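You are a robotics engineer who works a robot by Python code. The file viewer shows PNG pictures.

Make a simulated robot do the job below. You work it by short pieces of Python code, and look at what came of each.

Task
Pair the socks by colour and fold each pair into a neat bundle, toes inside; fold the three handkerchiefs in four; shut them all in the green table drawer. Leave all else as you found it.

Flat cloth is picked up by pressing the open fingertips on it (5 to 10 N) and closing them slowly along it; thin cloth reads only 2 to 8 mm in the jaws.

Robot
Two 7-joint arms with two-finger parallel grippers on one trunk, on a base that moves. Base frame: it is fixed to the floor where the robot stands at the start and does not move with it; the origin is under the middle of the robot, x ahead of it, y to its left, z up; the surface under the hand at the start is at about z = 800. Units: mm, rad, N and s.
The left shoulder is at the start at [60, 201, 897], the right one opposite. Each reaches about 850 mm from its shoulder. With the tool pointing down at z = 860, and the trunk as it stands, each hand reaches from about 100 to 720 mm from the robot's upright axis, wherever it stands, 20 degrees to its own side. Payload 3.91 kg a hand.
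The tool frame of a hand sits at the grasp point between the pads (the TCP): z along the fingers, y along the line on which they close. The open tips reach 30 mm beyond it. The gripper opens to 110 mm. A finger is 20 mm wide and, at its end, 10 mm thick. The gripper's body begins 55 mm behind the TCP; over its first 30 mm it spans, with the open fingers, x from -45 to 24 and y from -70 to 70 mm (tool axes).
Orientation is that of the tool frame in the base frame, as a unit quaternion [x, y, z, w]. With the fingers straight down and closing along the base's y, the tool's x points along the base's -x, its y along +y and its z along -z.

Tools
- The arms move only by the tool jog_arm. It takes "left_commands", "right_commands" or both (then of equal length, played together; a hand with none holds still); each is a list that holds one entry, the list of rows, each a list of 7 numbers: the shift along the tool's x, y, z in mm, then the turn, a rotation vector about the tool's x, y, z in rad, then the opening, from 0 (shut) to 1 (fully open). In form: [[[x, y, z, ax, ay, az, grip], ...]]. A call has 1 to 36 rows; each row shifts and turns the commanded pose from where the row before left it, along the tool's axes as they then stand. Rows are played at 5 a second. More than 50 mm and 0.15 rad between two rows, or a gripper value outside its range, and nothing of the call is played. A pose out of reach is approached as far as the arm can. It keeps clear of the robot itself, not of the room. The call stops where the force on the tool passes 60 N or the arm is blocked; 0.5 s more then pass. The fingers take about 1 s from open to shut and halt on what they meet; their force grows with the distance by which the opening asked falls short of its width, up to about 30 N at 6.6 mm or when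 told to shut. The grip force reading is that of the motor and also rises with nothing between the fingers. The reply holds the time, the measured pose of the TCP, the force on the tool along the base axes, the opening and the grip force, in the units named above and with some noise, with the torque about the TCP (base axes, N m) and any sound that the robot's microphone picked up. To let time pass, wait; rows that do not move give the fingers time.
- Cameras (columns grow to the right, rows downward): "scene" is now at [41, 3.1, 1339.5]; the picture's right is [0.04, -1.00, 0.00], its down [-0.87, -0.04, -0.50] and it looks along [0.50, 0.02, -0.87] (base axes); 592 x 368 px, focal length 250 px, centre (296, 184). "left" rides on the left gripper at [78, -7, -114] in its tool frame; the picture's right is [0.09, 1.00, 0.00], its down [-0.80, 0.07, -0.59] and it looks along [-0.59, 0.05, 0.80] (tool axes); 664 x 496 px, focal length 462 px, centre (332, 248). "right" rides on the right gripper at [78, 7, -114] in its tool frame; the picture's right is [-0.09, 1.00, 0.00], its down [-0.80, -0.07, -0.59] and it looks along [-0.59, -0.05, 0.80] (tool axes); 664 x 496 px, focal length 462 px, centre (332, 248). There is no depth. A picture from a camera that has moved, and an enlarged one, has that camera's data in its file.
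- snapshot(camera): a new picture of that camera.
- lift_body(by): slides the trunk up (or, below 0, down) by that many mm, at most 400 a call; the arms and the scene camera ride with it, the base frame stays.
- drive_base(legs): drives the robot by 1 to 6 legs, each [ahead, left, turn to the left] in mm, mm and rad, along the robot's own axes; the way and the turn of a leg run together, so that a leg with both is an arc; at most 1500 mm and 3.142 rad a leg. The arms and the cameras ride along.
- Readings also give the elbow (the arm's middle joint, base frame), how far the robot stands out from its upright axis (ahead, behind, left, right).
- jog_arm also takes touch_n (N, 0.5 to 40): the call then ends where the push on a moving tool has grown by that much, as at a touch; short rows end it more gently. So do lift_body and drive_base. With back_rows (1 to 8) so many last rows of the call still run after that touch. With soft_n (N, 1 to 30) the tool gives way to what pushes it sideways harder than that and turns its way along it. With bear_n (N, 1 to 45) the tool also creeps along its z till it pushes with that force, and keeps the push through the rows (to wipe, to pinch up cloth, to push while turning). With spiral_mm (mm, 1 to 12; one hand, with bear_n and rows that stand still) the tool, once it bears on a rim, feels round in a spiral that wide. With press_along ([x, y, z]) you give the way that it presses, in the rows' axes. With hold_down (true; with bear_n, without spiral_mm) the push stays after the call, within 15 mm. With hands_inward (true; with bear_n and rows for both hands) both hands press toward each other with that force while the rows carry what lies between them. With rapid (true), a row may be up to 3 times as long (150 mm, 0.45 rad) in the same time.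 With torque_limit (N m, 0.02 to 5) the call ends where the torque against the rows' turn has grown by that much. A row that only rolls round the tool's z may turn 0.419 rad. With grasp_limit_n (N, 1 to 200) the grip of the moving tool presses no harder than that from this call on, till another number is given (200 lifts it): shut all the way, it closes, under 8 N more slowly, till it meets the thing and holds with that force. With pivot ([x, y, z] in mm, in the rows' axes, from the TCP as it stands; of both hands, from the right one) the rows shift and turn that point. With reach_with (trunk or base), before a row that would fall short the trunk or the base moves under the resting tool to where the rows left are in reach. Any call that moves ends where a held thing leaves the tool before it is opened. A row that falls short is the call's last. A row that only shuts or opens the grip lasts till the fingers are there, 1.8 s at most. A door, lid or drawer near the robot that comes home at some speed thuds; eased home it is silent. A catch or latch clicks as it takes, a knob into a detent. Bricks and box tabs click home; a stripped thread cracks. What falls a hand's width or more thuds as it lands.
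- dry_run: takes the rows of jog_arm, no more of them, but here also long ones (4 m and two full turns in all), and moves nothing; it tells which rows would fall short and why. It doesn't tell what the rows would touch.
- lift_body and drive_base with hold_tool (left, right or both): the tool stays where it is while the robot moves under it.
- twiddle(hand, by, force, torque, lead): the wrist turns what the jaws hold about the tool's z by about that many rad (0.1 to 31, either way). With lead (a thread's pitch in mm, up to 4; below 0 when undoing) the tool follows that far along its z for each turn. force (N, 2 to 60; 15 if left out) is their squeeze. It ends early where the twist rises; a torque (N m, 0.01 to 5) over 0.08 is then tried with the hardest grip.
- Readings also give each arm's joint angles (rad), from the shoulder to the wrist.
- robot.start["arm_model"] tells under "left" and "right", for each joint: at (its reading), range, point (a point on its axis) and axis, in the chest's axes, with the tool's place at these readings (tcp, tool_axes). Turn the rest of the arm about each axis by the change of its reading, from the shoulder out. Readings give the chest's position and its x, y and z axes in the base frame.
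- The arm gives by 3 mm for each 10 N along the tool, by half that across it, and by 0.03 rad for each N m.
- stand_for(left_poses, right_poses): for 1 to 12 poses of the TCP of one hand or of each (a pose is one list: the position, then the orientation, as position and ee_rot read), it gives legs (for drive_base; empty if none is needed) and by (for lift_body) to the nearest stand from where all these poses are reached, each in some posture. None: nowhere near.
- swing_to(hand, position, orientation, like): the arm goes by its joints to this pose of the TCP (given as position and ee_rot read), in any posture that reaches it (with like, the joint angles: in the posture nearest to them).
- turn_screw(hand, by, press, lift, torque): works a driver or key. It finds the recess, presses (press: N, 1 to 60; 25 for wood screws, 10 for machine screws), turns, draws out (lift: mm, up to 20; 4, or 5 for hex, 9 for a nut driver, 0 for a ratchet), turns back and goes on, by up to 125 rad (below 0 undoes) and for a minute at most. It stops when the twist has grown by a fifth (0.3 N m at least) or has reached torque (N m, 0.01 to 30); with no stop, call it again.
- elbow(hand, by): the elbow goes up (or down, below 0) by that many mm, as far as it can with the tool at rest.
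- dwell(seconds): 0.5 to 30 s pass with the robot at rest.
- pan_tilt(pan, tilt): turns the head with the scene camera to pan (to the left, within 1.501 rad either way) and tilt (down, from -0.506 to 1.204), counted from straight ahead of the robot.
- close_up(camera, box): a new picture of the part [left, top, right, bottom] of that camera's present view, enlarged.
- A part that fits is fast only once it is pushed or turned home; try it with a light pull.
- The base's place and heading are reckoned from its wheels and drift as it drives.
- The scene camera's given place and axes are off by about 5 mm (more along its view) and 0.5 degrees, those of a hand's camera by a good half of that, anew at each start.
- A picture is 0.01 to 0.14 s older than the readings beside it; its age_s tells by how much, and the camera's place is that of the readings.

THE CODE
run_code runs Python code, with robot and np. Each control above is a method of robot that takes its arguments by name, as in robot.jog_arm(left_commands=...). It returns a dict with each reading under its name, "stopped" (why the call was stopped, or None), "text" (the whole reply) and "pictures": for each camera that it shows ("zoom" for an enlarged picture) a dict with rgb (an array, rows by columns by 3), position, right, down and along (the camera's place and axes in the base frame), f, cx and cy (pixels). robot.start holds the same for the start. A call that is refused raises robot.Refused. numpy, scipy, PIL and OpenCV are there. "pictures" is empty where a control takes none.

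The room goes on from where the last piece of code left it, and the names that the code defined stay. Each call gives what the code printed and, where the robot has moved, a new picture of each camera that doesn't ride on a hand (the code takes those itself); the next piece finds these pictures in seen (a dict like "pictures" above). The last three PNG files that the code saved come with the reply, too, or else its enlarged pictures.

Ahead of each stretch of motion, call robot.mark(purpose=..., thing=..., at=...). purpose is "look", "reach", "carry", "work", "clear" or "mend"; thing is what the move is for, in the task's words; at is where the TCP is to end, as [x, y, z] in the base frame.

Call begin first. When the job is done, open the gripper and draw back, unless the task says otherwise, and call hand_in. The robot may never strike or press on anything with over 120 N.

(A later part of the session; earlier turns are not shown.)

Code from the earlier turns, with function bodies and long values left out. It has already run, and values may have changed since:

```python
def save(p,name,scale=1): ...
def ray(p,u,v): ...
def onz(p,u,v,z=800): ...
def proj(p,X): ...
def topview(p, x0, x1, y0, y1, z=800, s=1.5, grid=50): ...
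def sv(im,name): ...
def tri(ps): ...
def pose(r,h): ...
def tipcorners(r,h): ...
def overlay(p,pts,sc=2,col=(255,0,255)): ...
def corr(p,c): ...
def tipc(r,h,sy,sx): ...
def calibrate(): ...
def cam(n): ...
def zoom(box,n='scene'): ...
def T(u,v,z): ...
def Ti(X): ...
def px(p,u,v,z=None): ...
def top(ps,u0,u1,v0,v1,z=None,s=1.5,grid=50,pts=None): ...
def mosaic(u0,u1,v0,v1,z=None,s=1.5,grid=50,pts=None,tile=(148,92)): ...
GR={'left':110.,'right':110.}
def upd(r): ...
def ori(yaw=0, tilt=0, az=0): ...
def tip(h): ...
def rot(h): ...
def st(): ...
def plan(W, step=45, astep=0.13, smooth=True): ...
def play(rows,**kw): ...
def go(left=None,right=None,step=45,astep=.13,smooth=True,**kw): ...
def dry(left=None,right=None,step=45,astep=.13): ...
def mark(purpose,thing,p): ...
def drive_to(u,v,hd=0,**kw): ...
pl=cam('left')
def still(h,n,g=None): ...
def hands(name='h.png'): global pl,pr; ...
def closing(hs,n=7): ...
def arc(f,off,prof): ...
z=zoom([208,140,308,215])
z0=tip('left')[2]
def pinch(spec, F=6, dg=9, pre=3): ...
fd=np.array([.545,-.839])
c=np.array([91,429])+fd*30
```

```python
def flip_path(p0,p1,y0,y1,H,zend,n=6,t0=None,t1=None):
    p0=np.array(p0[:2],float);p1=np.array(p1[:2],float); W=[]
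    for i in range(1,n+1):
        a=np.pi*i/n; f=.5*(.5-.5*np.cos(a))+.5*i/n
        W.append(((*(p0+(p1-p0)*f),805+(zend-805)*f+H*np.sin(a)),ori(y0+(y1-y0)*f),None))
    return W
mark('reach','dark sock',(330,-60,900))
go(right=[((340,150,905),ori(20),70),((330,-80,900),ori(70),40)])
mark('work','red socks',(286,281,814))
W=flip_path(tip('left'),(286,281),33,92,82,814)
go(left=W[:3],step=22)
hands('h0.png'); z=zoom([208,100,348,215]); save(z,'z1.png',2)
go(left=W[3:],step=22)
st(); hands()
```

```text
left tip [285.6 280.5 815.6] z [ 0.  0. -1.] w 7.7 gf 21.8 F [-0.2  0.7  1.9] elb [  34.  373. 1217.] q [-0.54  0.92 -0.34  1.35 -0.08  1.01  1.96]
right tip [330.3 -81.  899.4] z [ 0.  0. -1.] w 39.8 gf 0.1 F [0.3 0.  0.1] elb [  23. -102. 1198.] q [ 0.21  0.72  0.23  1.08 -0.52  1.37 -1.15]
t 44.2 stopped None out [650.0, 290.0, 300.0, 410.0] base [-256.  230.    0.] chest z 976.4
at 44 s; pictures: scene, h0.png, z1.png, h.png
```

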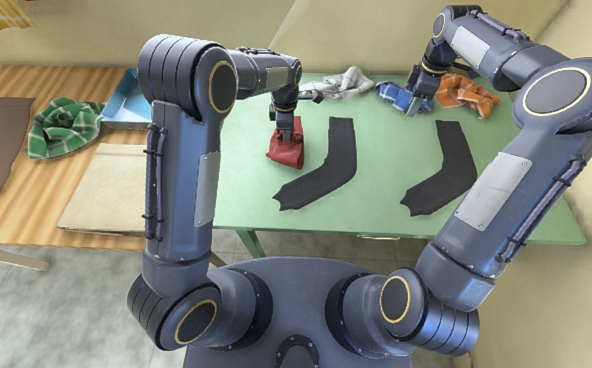

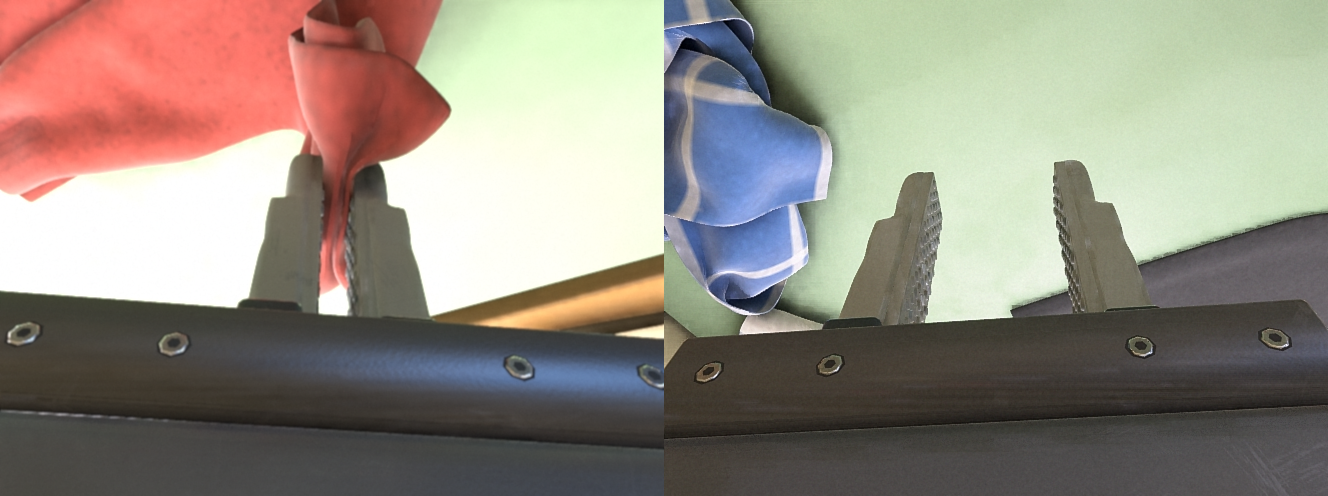

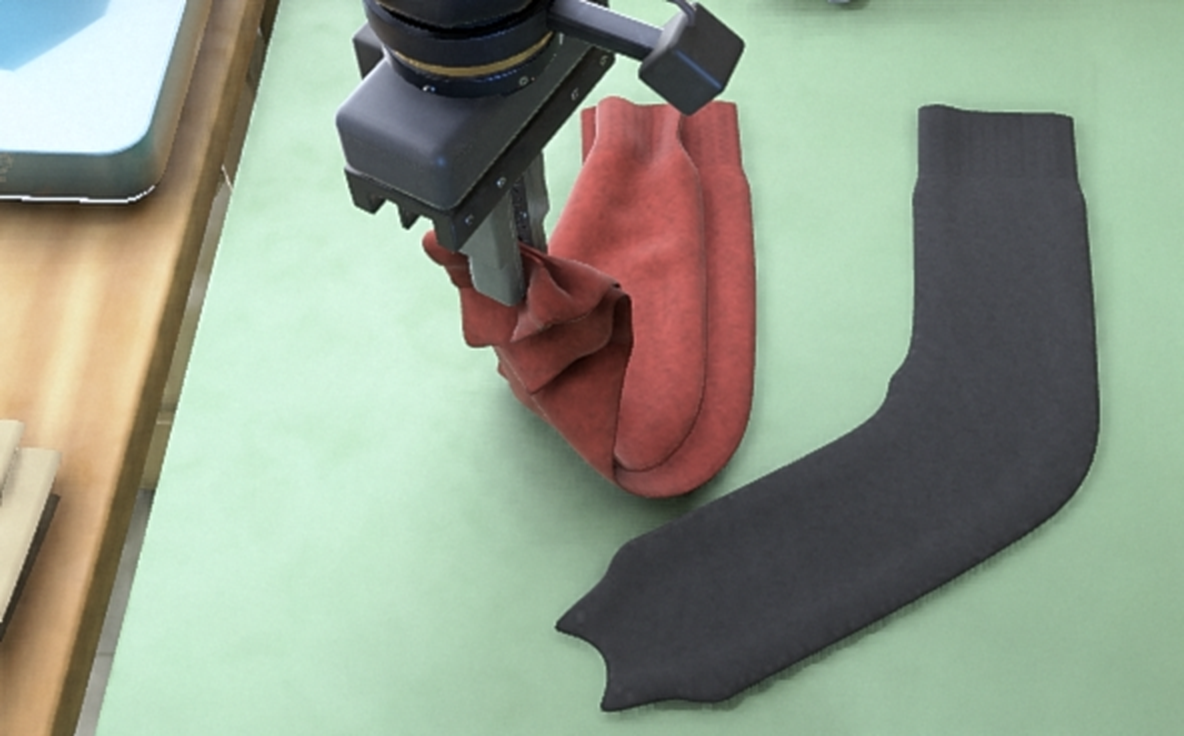

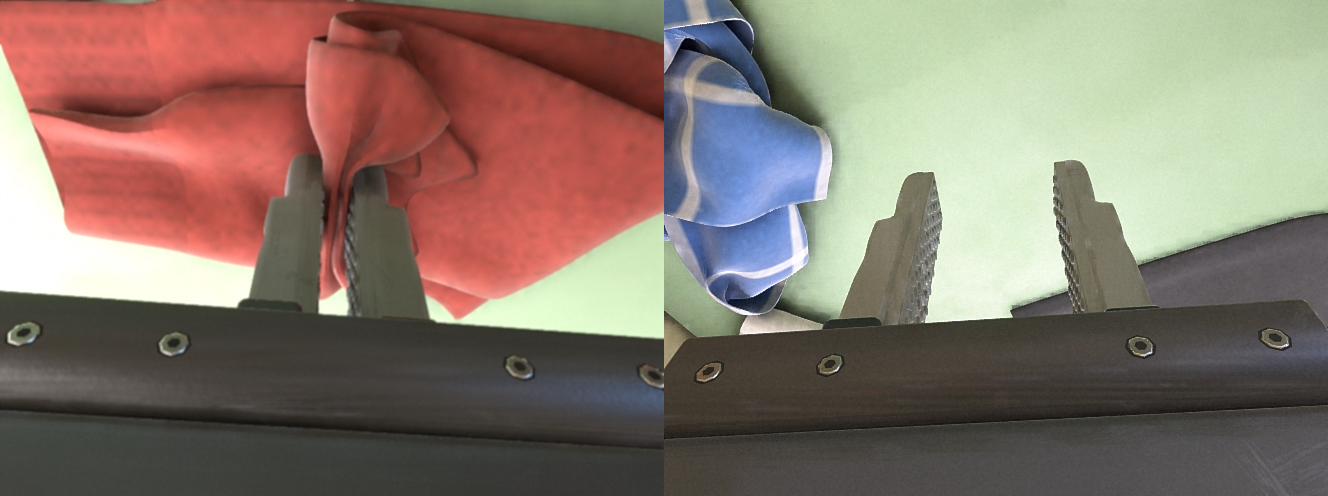

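```python
mark('reach','red socks',(378,283,850))
go(left=[((288,281,820),None,32,3),((292,281,868),None,None),((378,283,865),ori(91),40)],step=30)
st(); hands()
sv(mosaic(80,450,150,420,s=2.8,z=810,grid=50),'top.png')
```

```text
left tip [377.  283.  864.1] z [ 0.  0. -1.] w 39.8 gf 0.0 F [-0.1  0.2  0. ] elb [  80.  366. 1162.] q [-0.42  1.1  -0.32  0.78 -0.05  1.37  1.86]
right tip [330.  -80.9 899.6] z [ 0.  0. -1.] w 39.8 gf 0.1 F [0.2 0.  0.1] elb [  22. -102. 1199.] q [ 0.21  0.72  0.23  1.08 -0.51  1.37 -1.15]
t 46.5 stopped None out [690.0, 290.0, 290.0, 410.0] base [-256.  230.    0.] chest z 976.4
at 46 s; pictures: scene, h.png, top.png
```

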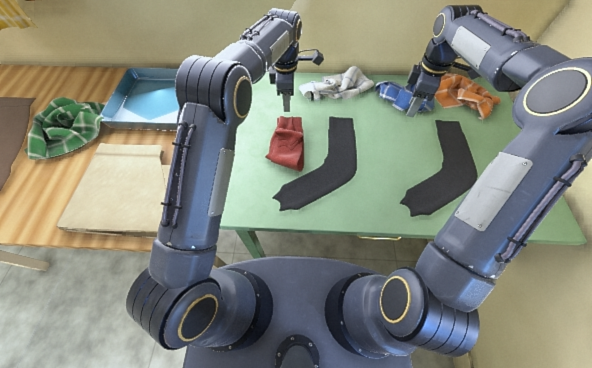

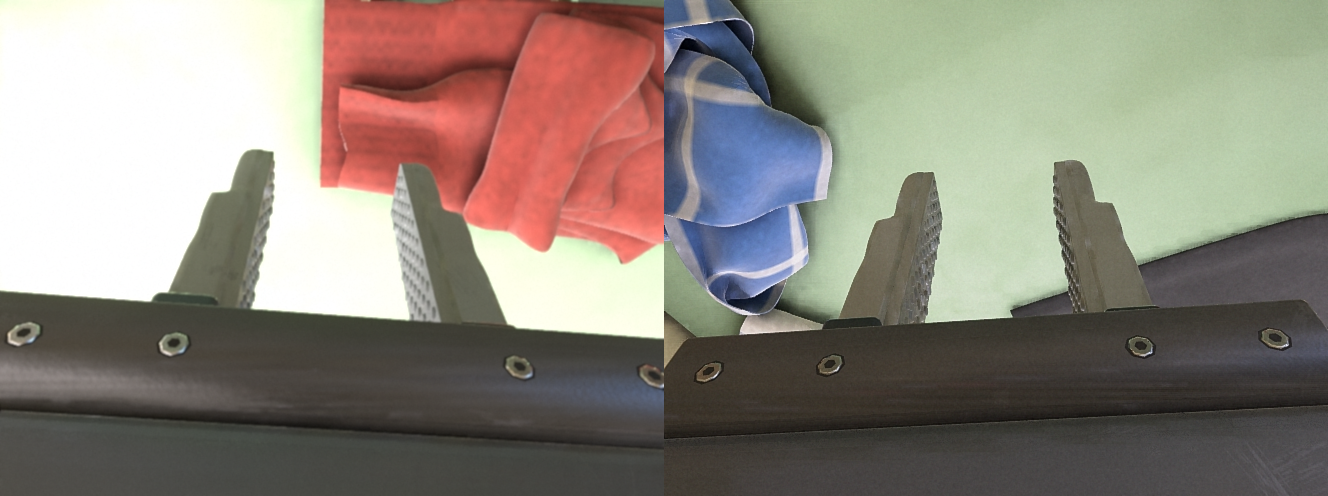

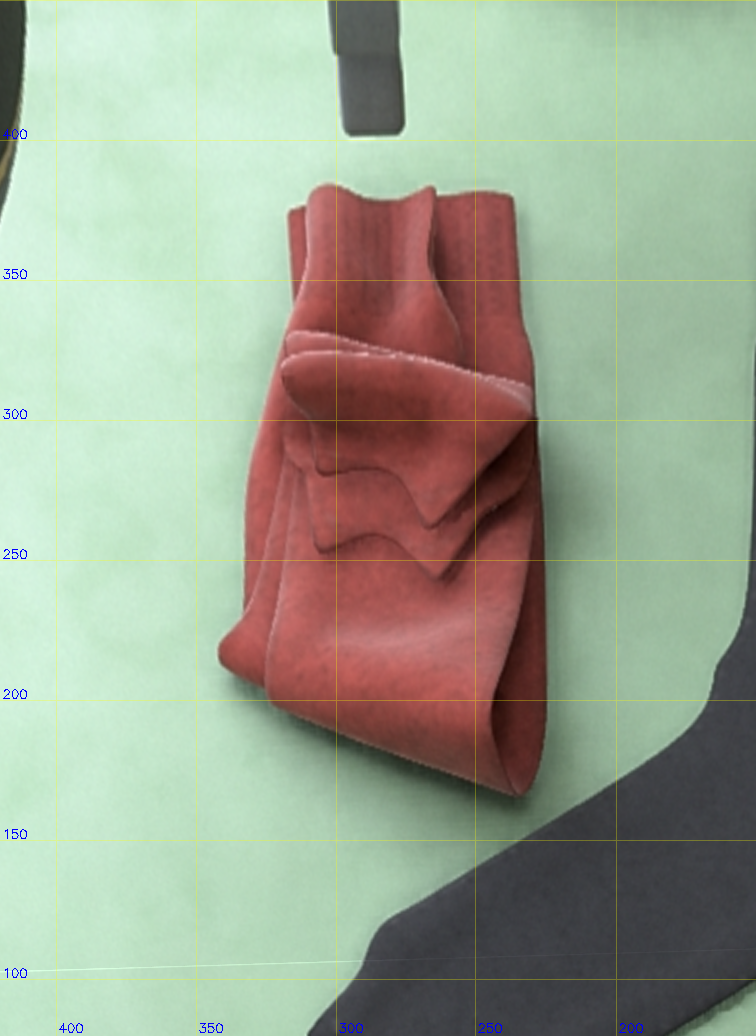

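```python
print([px(pl,*uv,z=zz).round() for uv,zz in[((322,186),802),((323,10),802),((345,148),808),((341,88),815)]])
e=px(pl,322,110,802)[0]
c=(e-9-17,285)
go(left=[((*c,830),None,35),((*c,810),None,None)])
hands('h0.png')
mark('work','red socks',(c[0]-14,c[1],805))
pinch({'left':1},dg=7); st(); hands()
```

```text
[array([379., 319., 802.]), array([386., 242., 802.]), array([370., 295., 808.]), array([376., 267., 815.])]
left tip [343.3 284.7 805.3] z [ 0.01 -0.   -1.  ] w 5.8 gf 3.7 F [1.7 0.  5.2] elb [  69.  367. 1176.] q [-0.45  1.06 -0.33  1.08 -0.05  1.11  1.88]
right tip [330.5 -81.1 899.1] z [ 0.  0. -1.] w 39.8 gf 0.0 F [ 0.  -0.1  0. ] elb [  23. -102. 1198.] q [ 0.21  0.72  0.23  1.08 -0.52  1.37 -1.15]
t 49.6 stopped None out [660.0, 290.0, 290.0, 410.0] base [-256.  230.    0.] chest z 976.4
at 50 s; pictures: scene, h0.png, h.png
```

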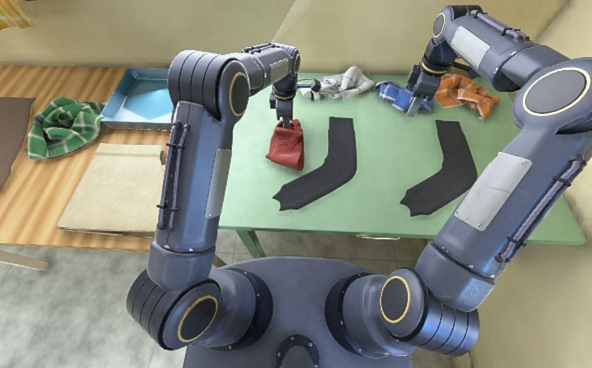

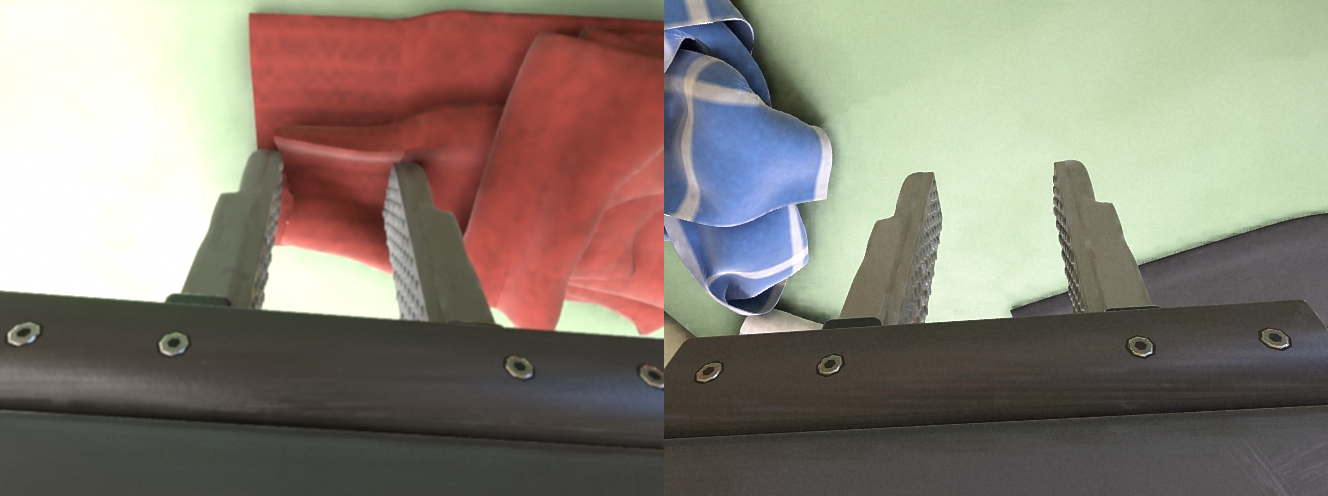

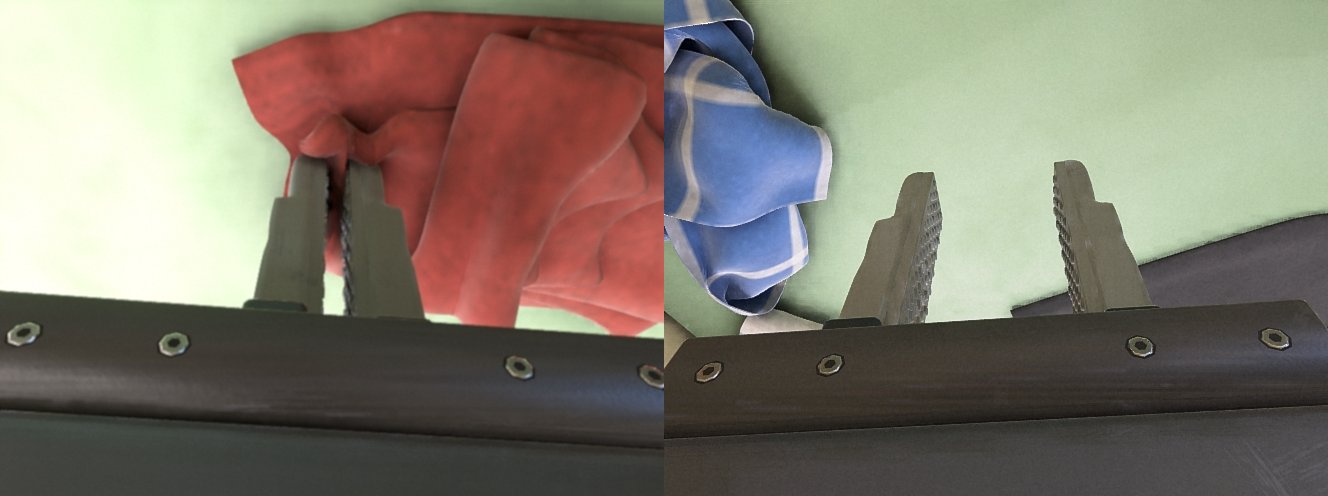

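```python
mark('work','red socks',(215,283,828))
go(left=[((338,285,828),None,None),((318,284,858),None,None),((285,284,876),None,None)],step=18)
st(); hands(); z=zoom([245,100,345,180]); save(z,'z1.png',2)
```

```text
left tip [283.5 284.3 874.4] z [ 0.01 -0.   -1.  ] w 3.8 gf 30.1 F [0.2 0.1 0. ] elb [  12.  382. 1238.] q [-0.58  0.83 -0.36  1.31 -0.08  1.14  1.94]
right tip [330.3 -81.  899.4] z [ 0.  0. -1.] w 39.8 gf 0.0 F [ 0.2  0.  -0.1] elb [  23. -102. 1198.] q [ 0.21  0.72  0.23  1.08 -0.51  1.37 -1.15]
t 51.6 stopped None out [650.0, 290.0, 300.0, 410.0] base [-256.  230.    0.] chest z 976.3
at 52 s; pictures: scene, h.png, z1.png
```

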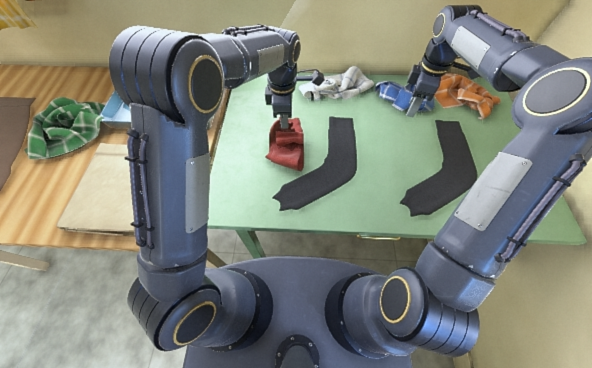

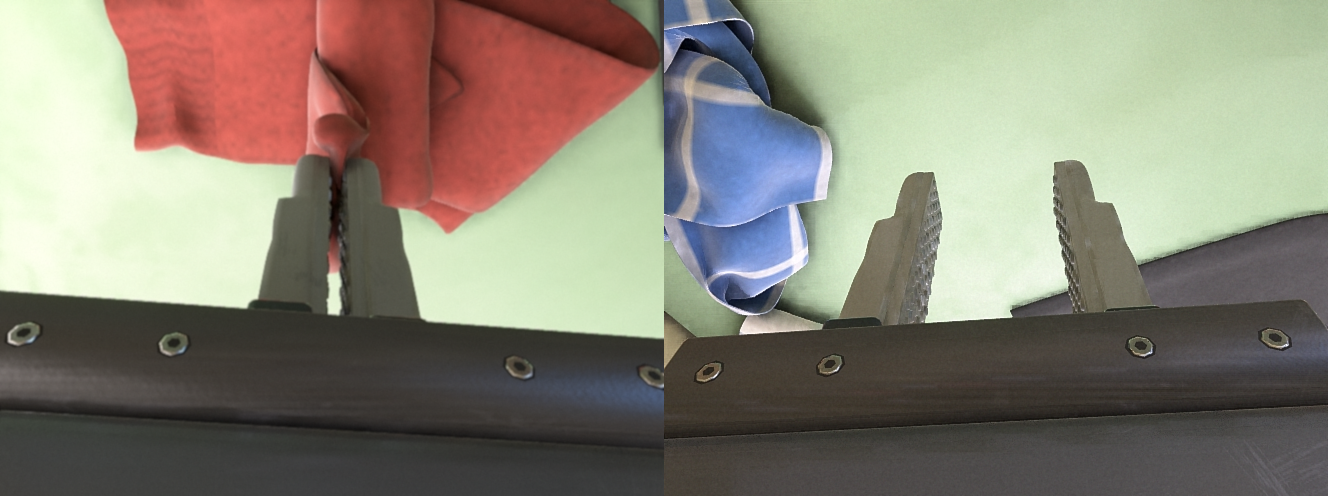

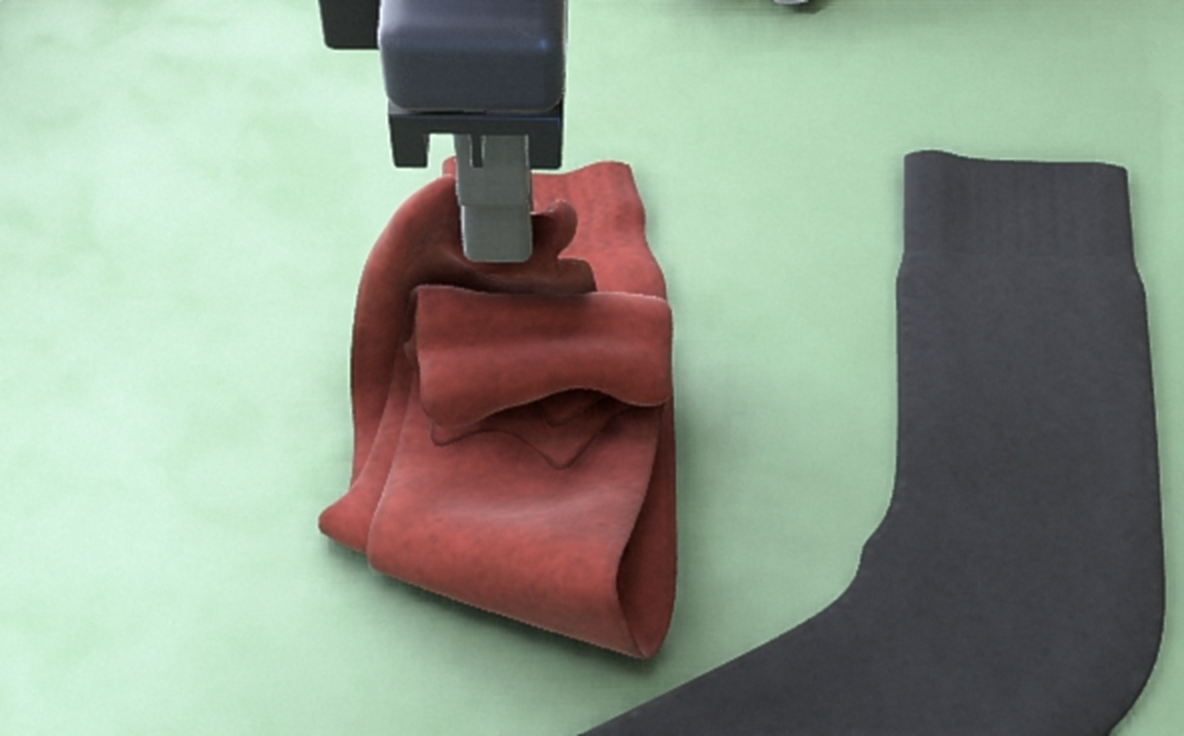

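```python
go(left=[((250,283,870),None,None),((222,282,852),None,None),((210,281,827),None,None)],step=18)
st(); hands('h0.png'); z=zoom([245,100,345,180]); save(z,'z1.png',2)
```

```text
left tip [210.3 280.4 826.7] z [ 0.  0. -1.] w 3.8 gf 30.5 F [0.1 0.1 0.5] elb [ -15.  383. 1258.] q [-0.66  0.75 -0.38  1.66 -0.09  0.89  2.02]
right tip [330.5 -81.1 899.2] z [ 0.  0. -1.] w 39.8 gf 0.0 F [0.2 0.1 0. ] elb [  23. -102. 1198.] q [ 0.21  0.73  0.23  1.08 -0.52  1.37 -1.15]
t 53.6 stopped None out [650.0, 290.0, 300.0, 410.0] base [-256.  230.    0.] chest z 976.4
at 54 s; pictures: scene, h0.png, z1.png
```

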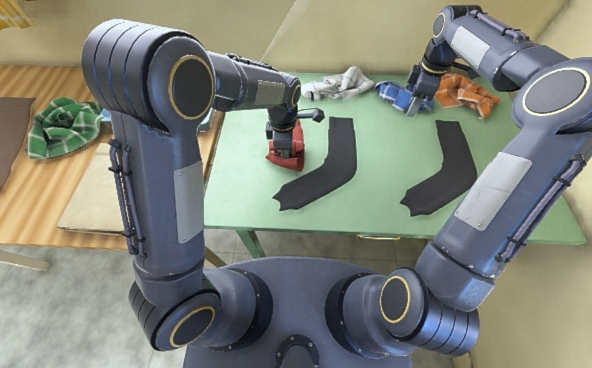

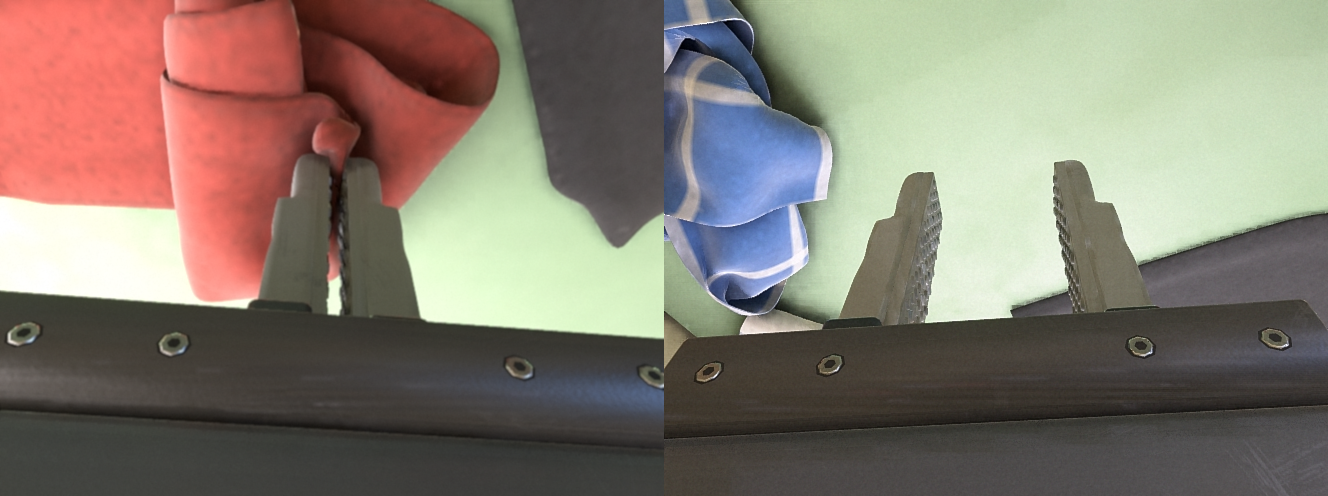

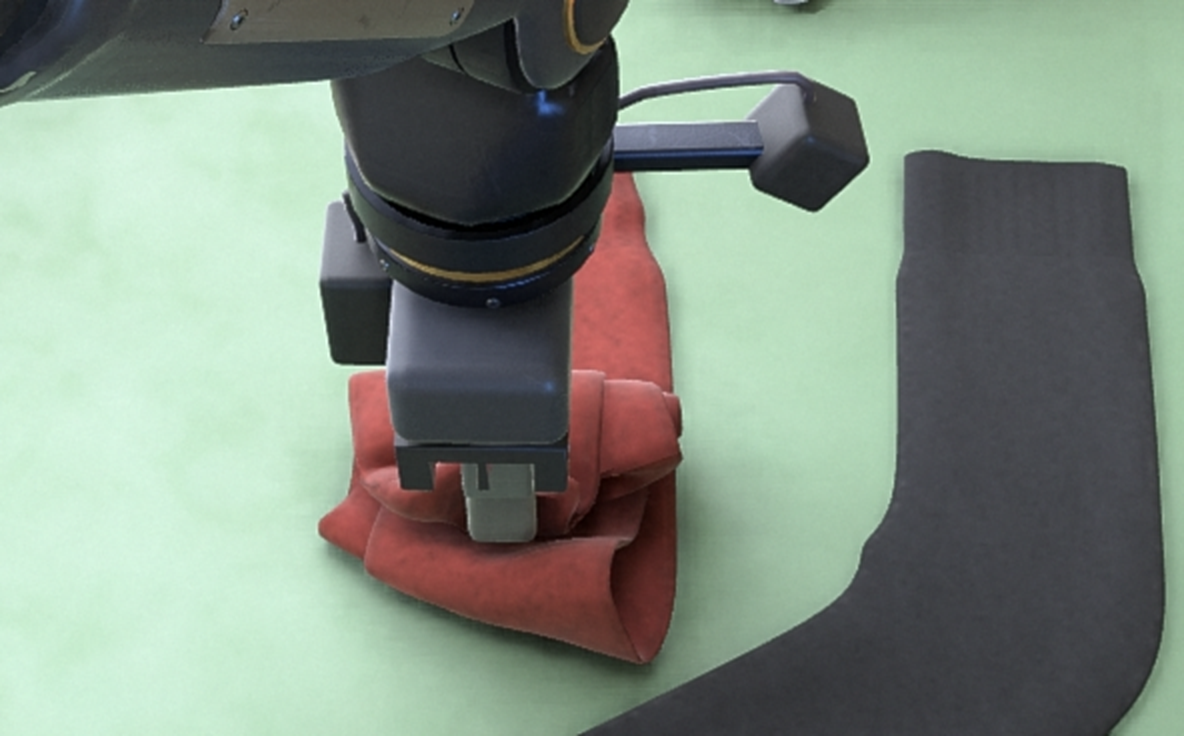

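```python
mark('reach','red socks',(358,279,830))
go(left=[((206,281,830),None,28,3),((206,281,875),None,None),((300,280,880),None,None),((358,279,850),ori(92),36)],step=35)
st(); hands()
sv(mosaic(80,450,150,420,s=2.8,z=815,grid=50),'top.png')
```

```text
left tip [357.9 279.4 849.7] z [-0. -0. -1.] w 35.9 gf 0.0 F [0.  0.1 0. ] elb [  68.  363. 1176.] q [-0.46  1.06 -0.36  0.92 -0.03  1.28  1.89]
right tip [330.4 -81.1 899.3] z [ 0.  0. -1.] w 39.8 gf 0.0 F [ 0.2 -0.1 -0.2] elb [  23. -102. 1199.] q [ 0.21  0.72  0.23  1.08 -0.51  1.37 -1.15]
t 56.4 stopped None out [670.0, 290.0, 290.0, 410.0] base [-256.  230.    0.] chest z 976.3
at 56 s; pictures: scene, h.png, top.png
```

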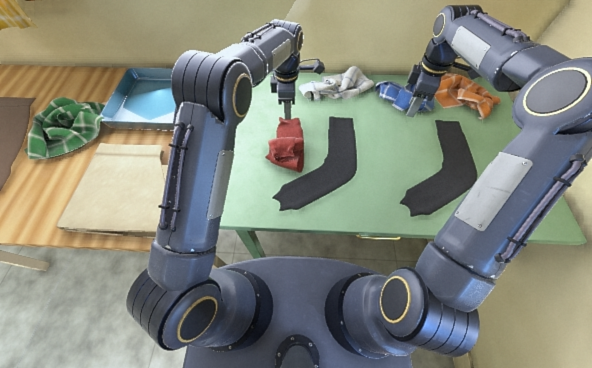

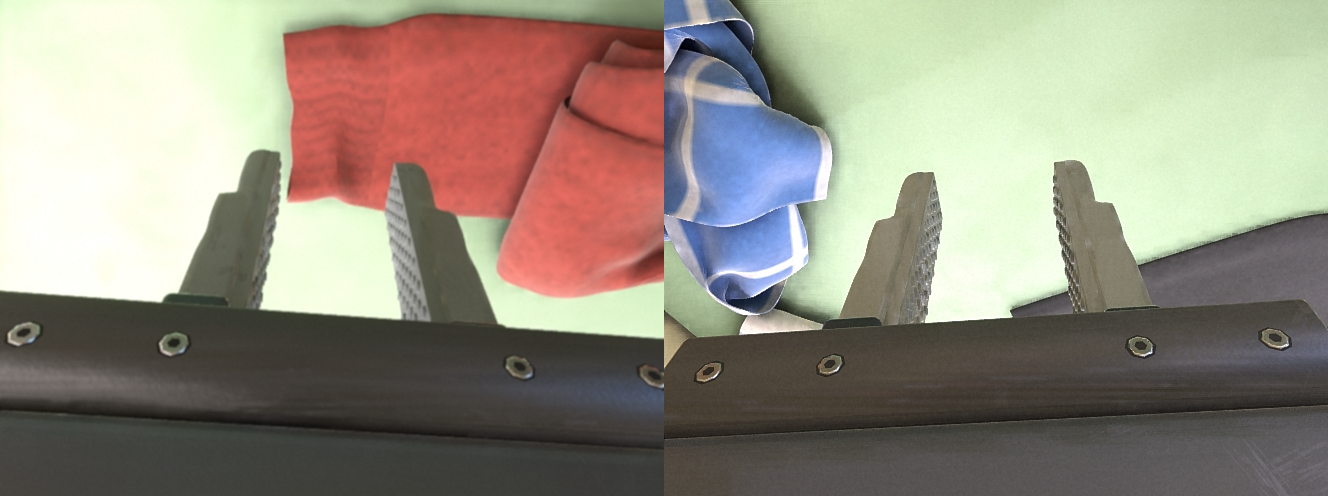

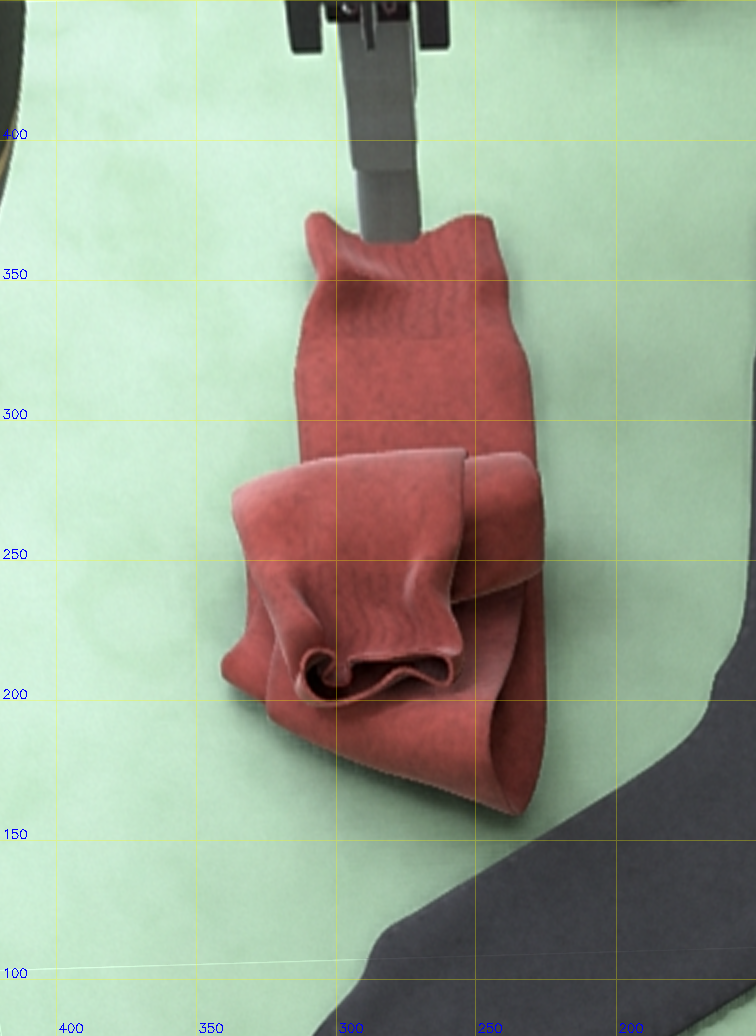

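```python
print([px(pl,*uv,z=zz).round() for uv,zz in[((288,201),803),((284,33),803),((293,110),803)]])
e=px(pl,293,110,803)[0]
c=(e-7-19,277)
go(left=[((*c,807),None,38)])
mark('work','red socks',(226,279,840))
pinch({'left':1},dg=7); st(); hands('h0.png')
go(left=[((334,277,828),None,None),((314,278,860),None,None),((280,279,877),None,None)],step=18)
st(); hands(); z=zoom([245,100,345,180]); save(z,'z1.png',2)
```

```text
[array([374., 317., 803.]), array([380., 245., 803.]), array([375., 274., 803.])]
left tip [334.4 276.3 803.6] z [ 0.  0. -1.] w 4.1 gf 7.6 F [1.4 0.  5.2] elb [  64.  360. 1180.] q [-0.48  1.06 -0.36  1.11 -0.03  1.1   1.9 ]
right tip [330.4 -81.1 899.2] z [ 0.  0. -1.] w 39.8 gf 0.1 F [ 0.1 -0.1  0.1] elb [  23. -102. 1198.] q [ 0.21  0.72  0.23  1.08 -0.52  1.37 -1.15]
t 59.4 stopped None out [650.0, 290.0, 300.0, 410.0] base [-256.  230.    0.] chest z 976.3
left tip [279.1 279.3 873.9] z [-0. -0. -1.] w 4.0 gf 7.8 F [ 0.1 -0.1 -0.2] elb [   9.  376. 1239.] q [-0.61  0.83 -0.39  1.32 -0.05  1.14  1.95]
right tip [330.5 -81.1 899.3] z [ 0.  0. -1.] w 39.8 gf 0.2 F [ 0.2 -0.2  0. ] elb [  23. -102. 1198.] q [ 0.21  0.72  0.23  1.08 -0.51  1.37 -1.15]
t 61.4 stopped None out [650.0, 290.0, 300.0, 410.0] base [-256.  230.    0.] chest z 976.3
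at 62 s; pictures: scene, h0.png, h.png, z1.png
```

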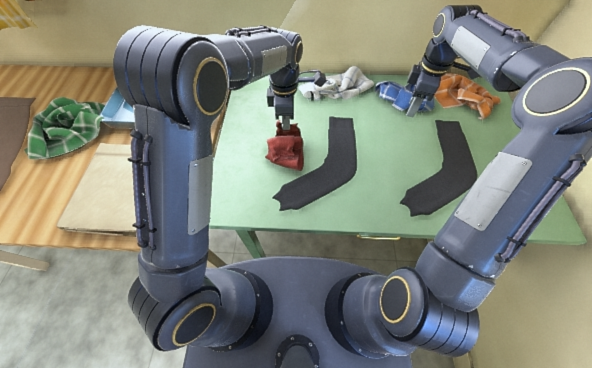

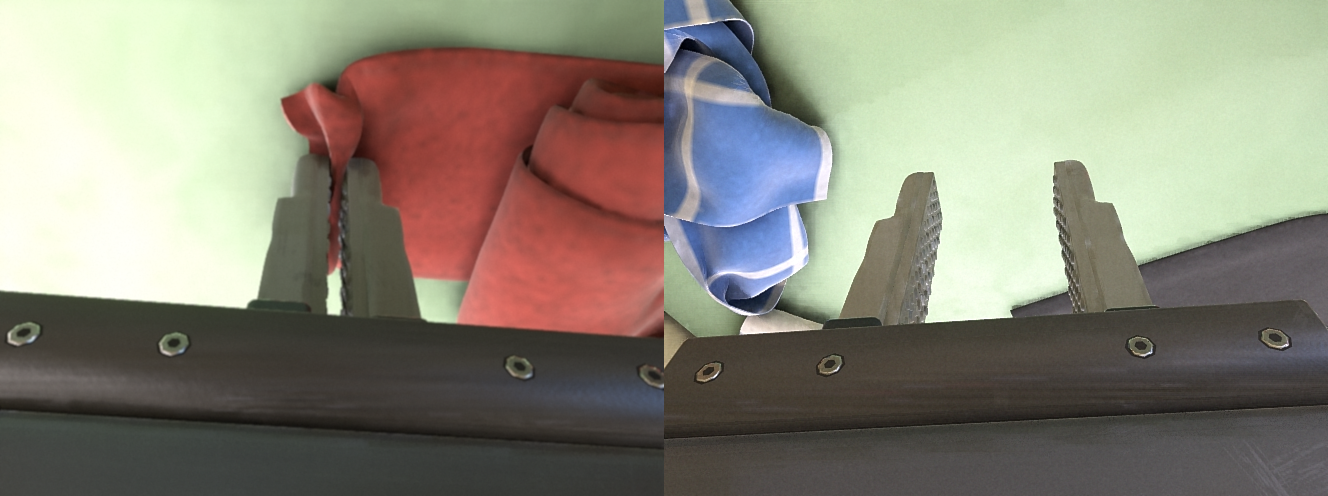

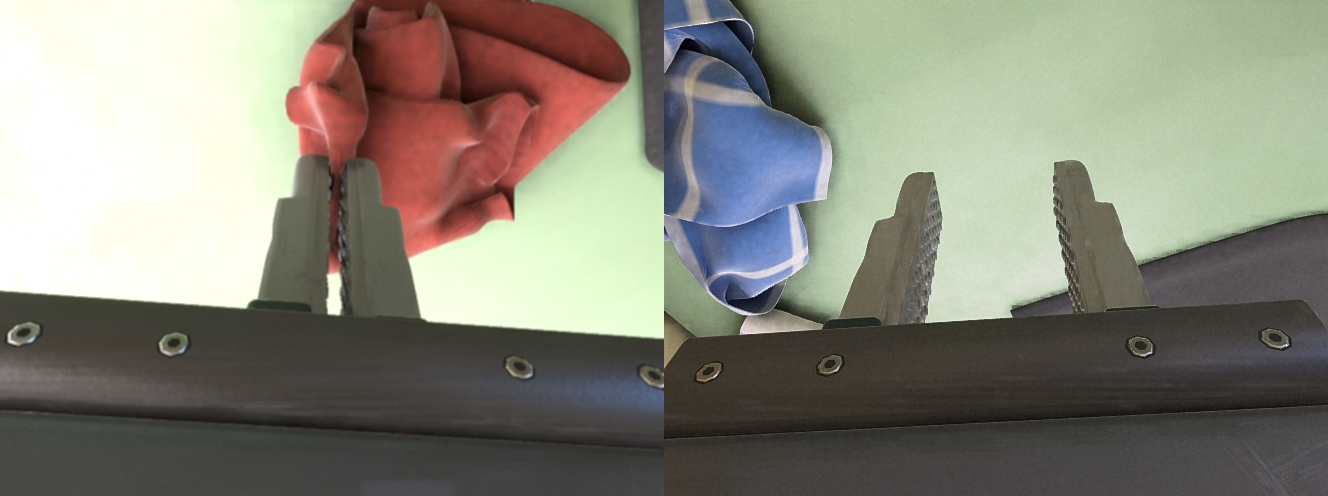

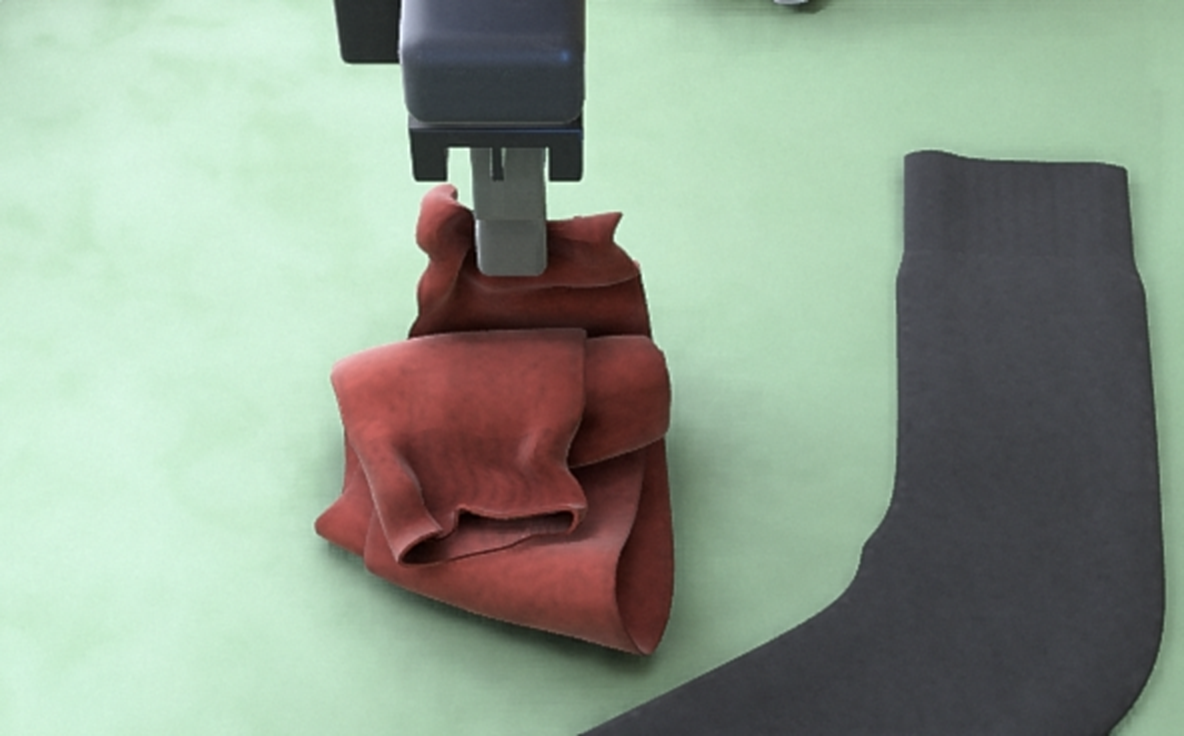

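```python
go(left=[((250,279,872),None,None),((226,279,854),None,None),((217,279,830),None,None)],step=18)
st(); hands('h0.png')
mark('clear','red socks',(150,200,900))
go(left=[((212,279,834),None,30,3),((208,279,880),None,None)],step=30)
hands()
go(left=[((160,300,915),ori(60),40),((100,330,915),ori(33),44)])
sv(mosaic(80,450,150,420,s=2.8,z=815,grid=50),'top.png')
```

```text
left tip [217.  278.7 830.4] z [-0. -0. -1.] w 4.1 gf 7.0 F [ 0.5 -0.1  2.2] elb [ -13.  377. 1256.] q [-0.68  0.77 -0.4   1.62 -0.06  0.92  2.01]
right tip [330.5 -81.1 899.2] z [ 0.  0. -1.] w 39.8 gf 0.0 F [ 0.2 -0.1 -0.1] elb [  23. -102. 1198.] q [ 0.21  0.73  0.23  1.08 -0.52  1.37 -1.15]
t 63.2 stopped None out [650.0, 290.0, 300.0, 410.0] base [-256.  230.    0.] chest z 976.4
at 68 s; pictures: scene, h0.png, h.png, top.png
```

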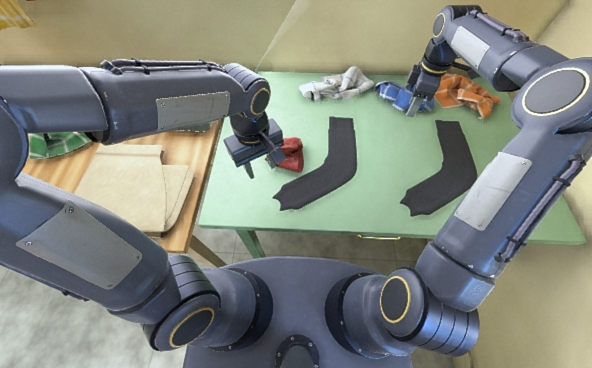

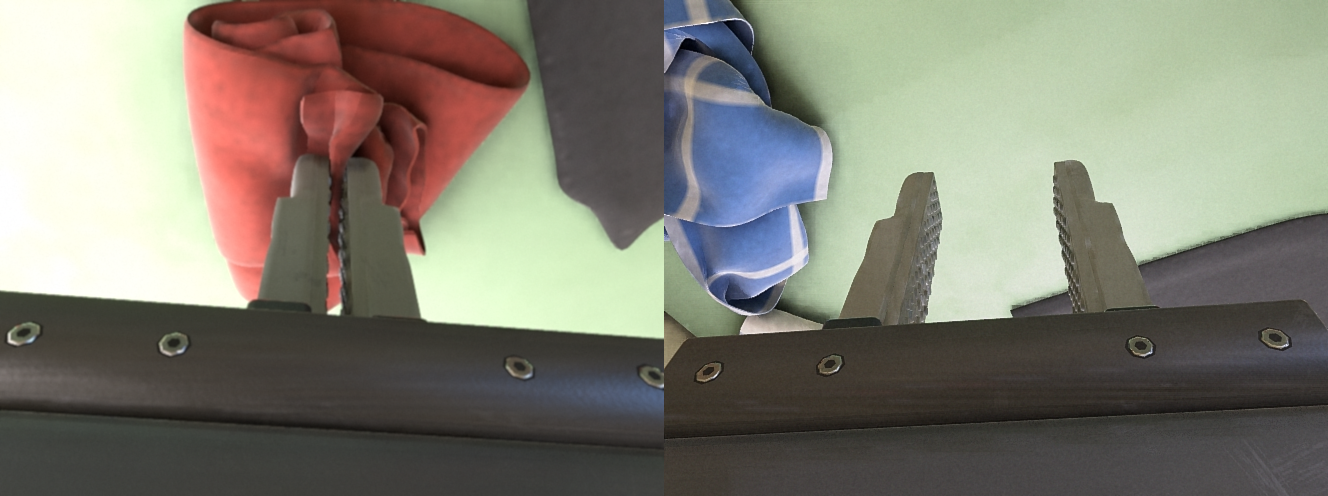

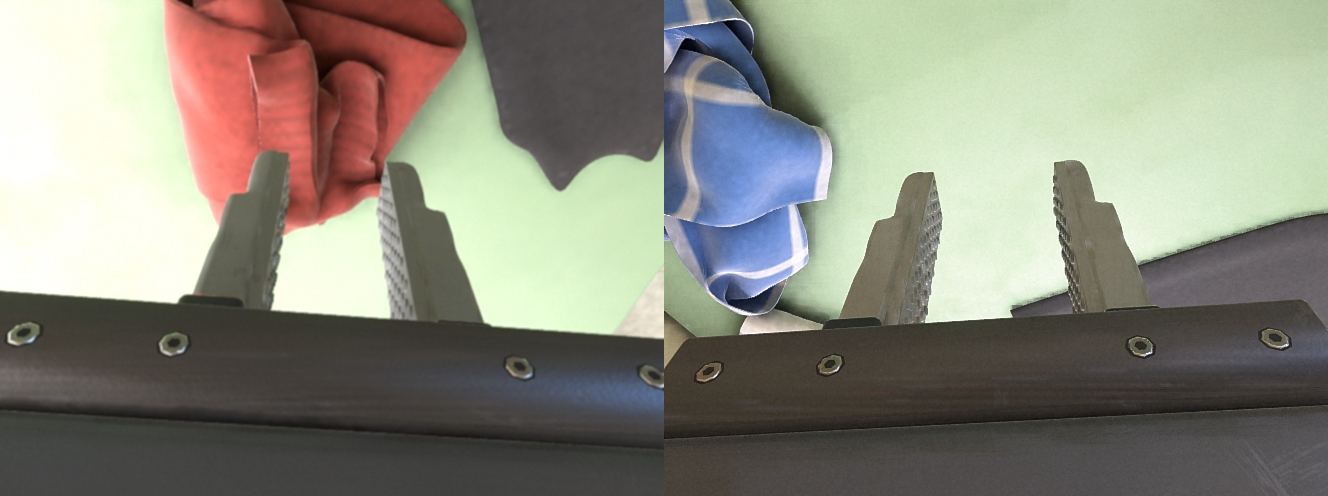

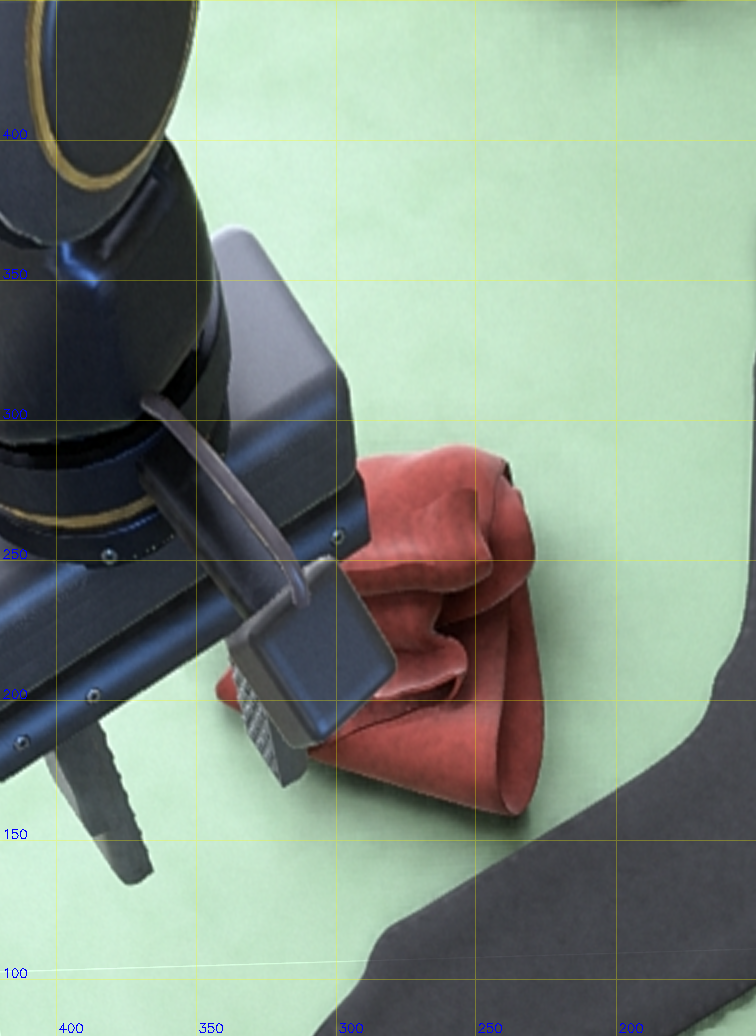

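```python
mark('reach','dark sock',(90,-95,800))
drive_to(-256,75); st()
sv(mosaic(-20,450,-330,400,s=1.8,z=803,grid=50),'top.png')
z=zoom([200,115,280,180]); save(z,'z1.png',2)
```

```text
None
left tip [ 99.9 168.1 914.6] z [ 0. -0. -1.] w 44.2 gf 0.1 F [ 0.   0.  -0.2] elb [-124.  328. 1302.] q [-0.69  0.27 -0.24  1.99 -0.29  1.06  1.2 ]
right tip [ 329.5 -242.8  899.2] z [ 0.  0. -1.] w 39.8 gf 0.0 F [ 0.  -0.1  0.2] elb [  22. -263. 1198.] q [ 0.21  0.73  0.23  1.07 -0.52  1.37 -1.15]
t 69.5 stopped None out [650.0, 290.0, 320.0, 410.0] base [-257.   72.    0.] chest z 976.3
at 70 s; pictures: scene, top.png, z1.png
```

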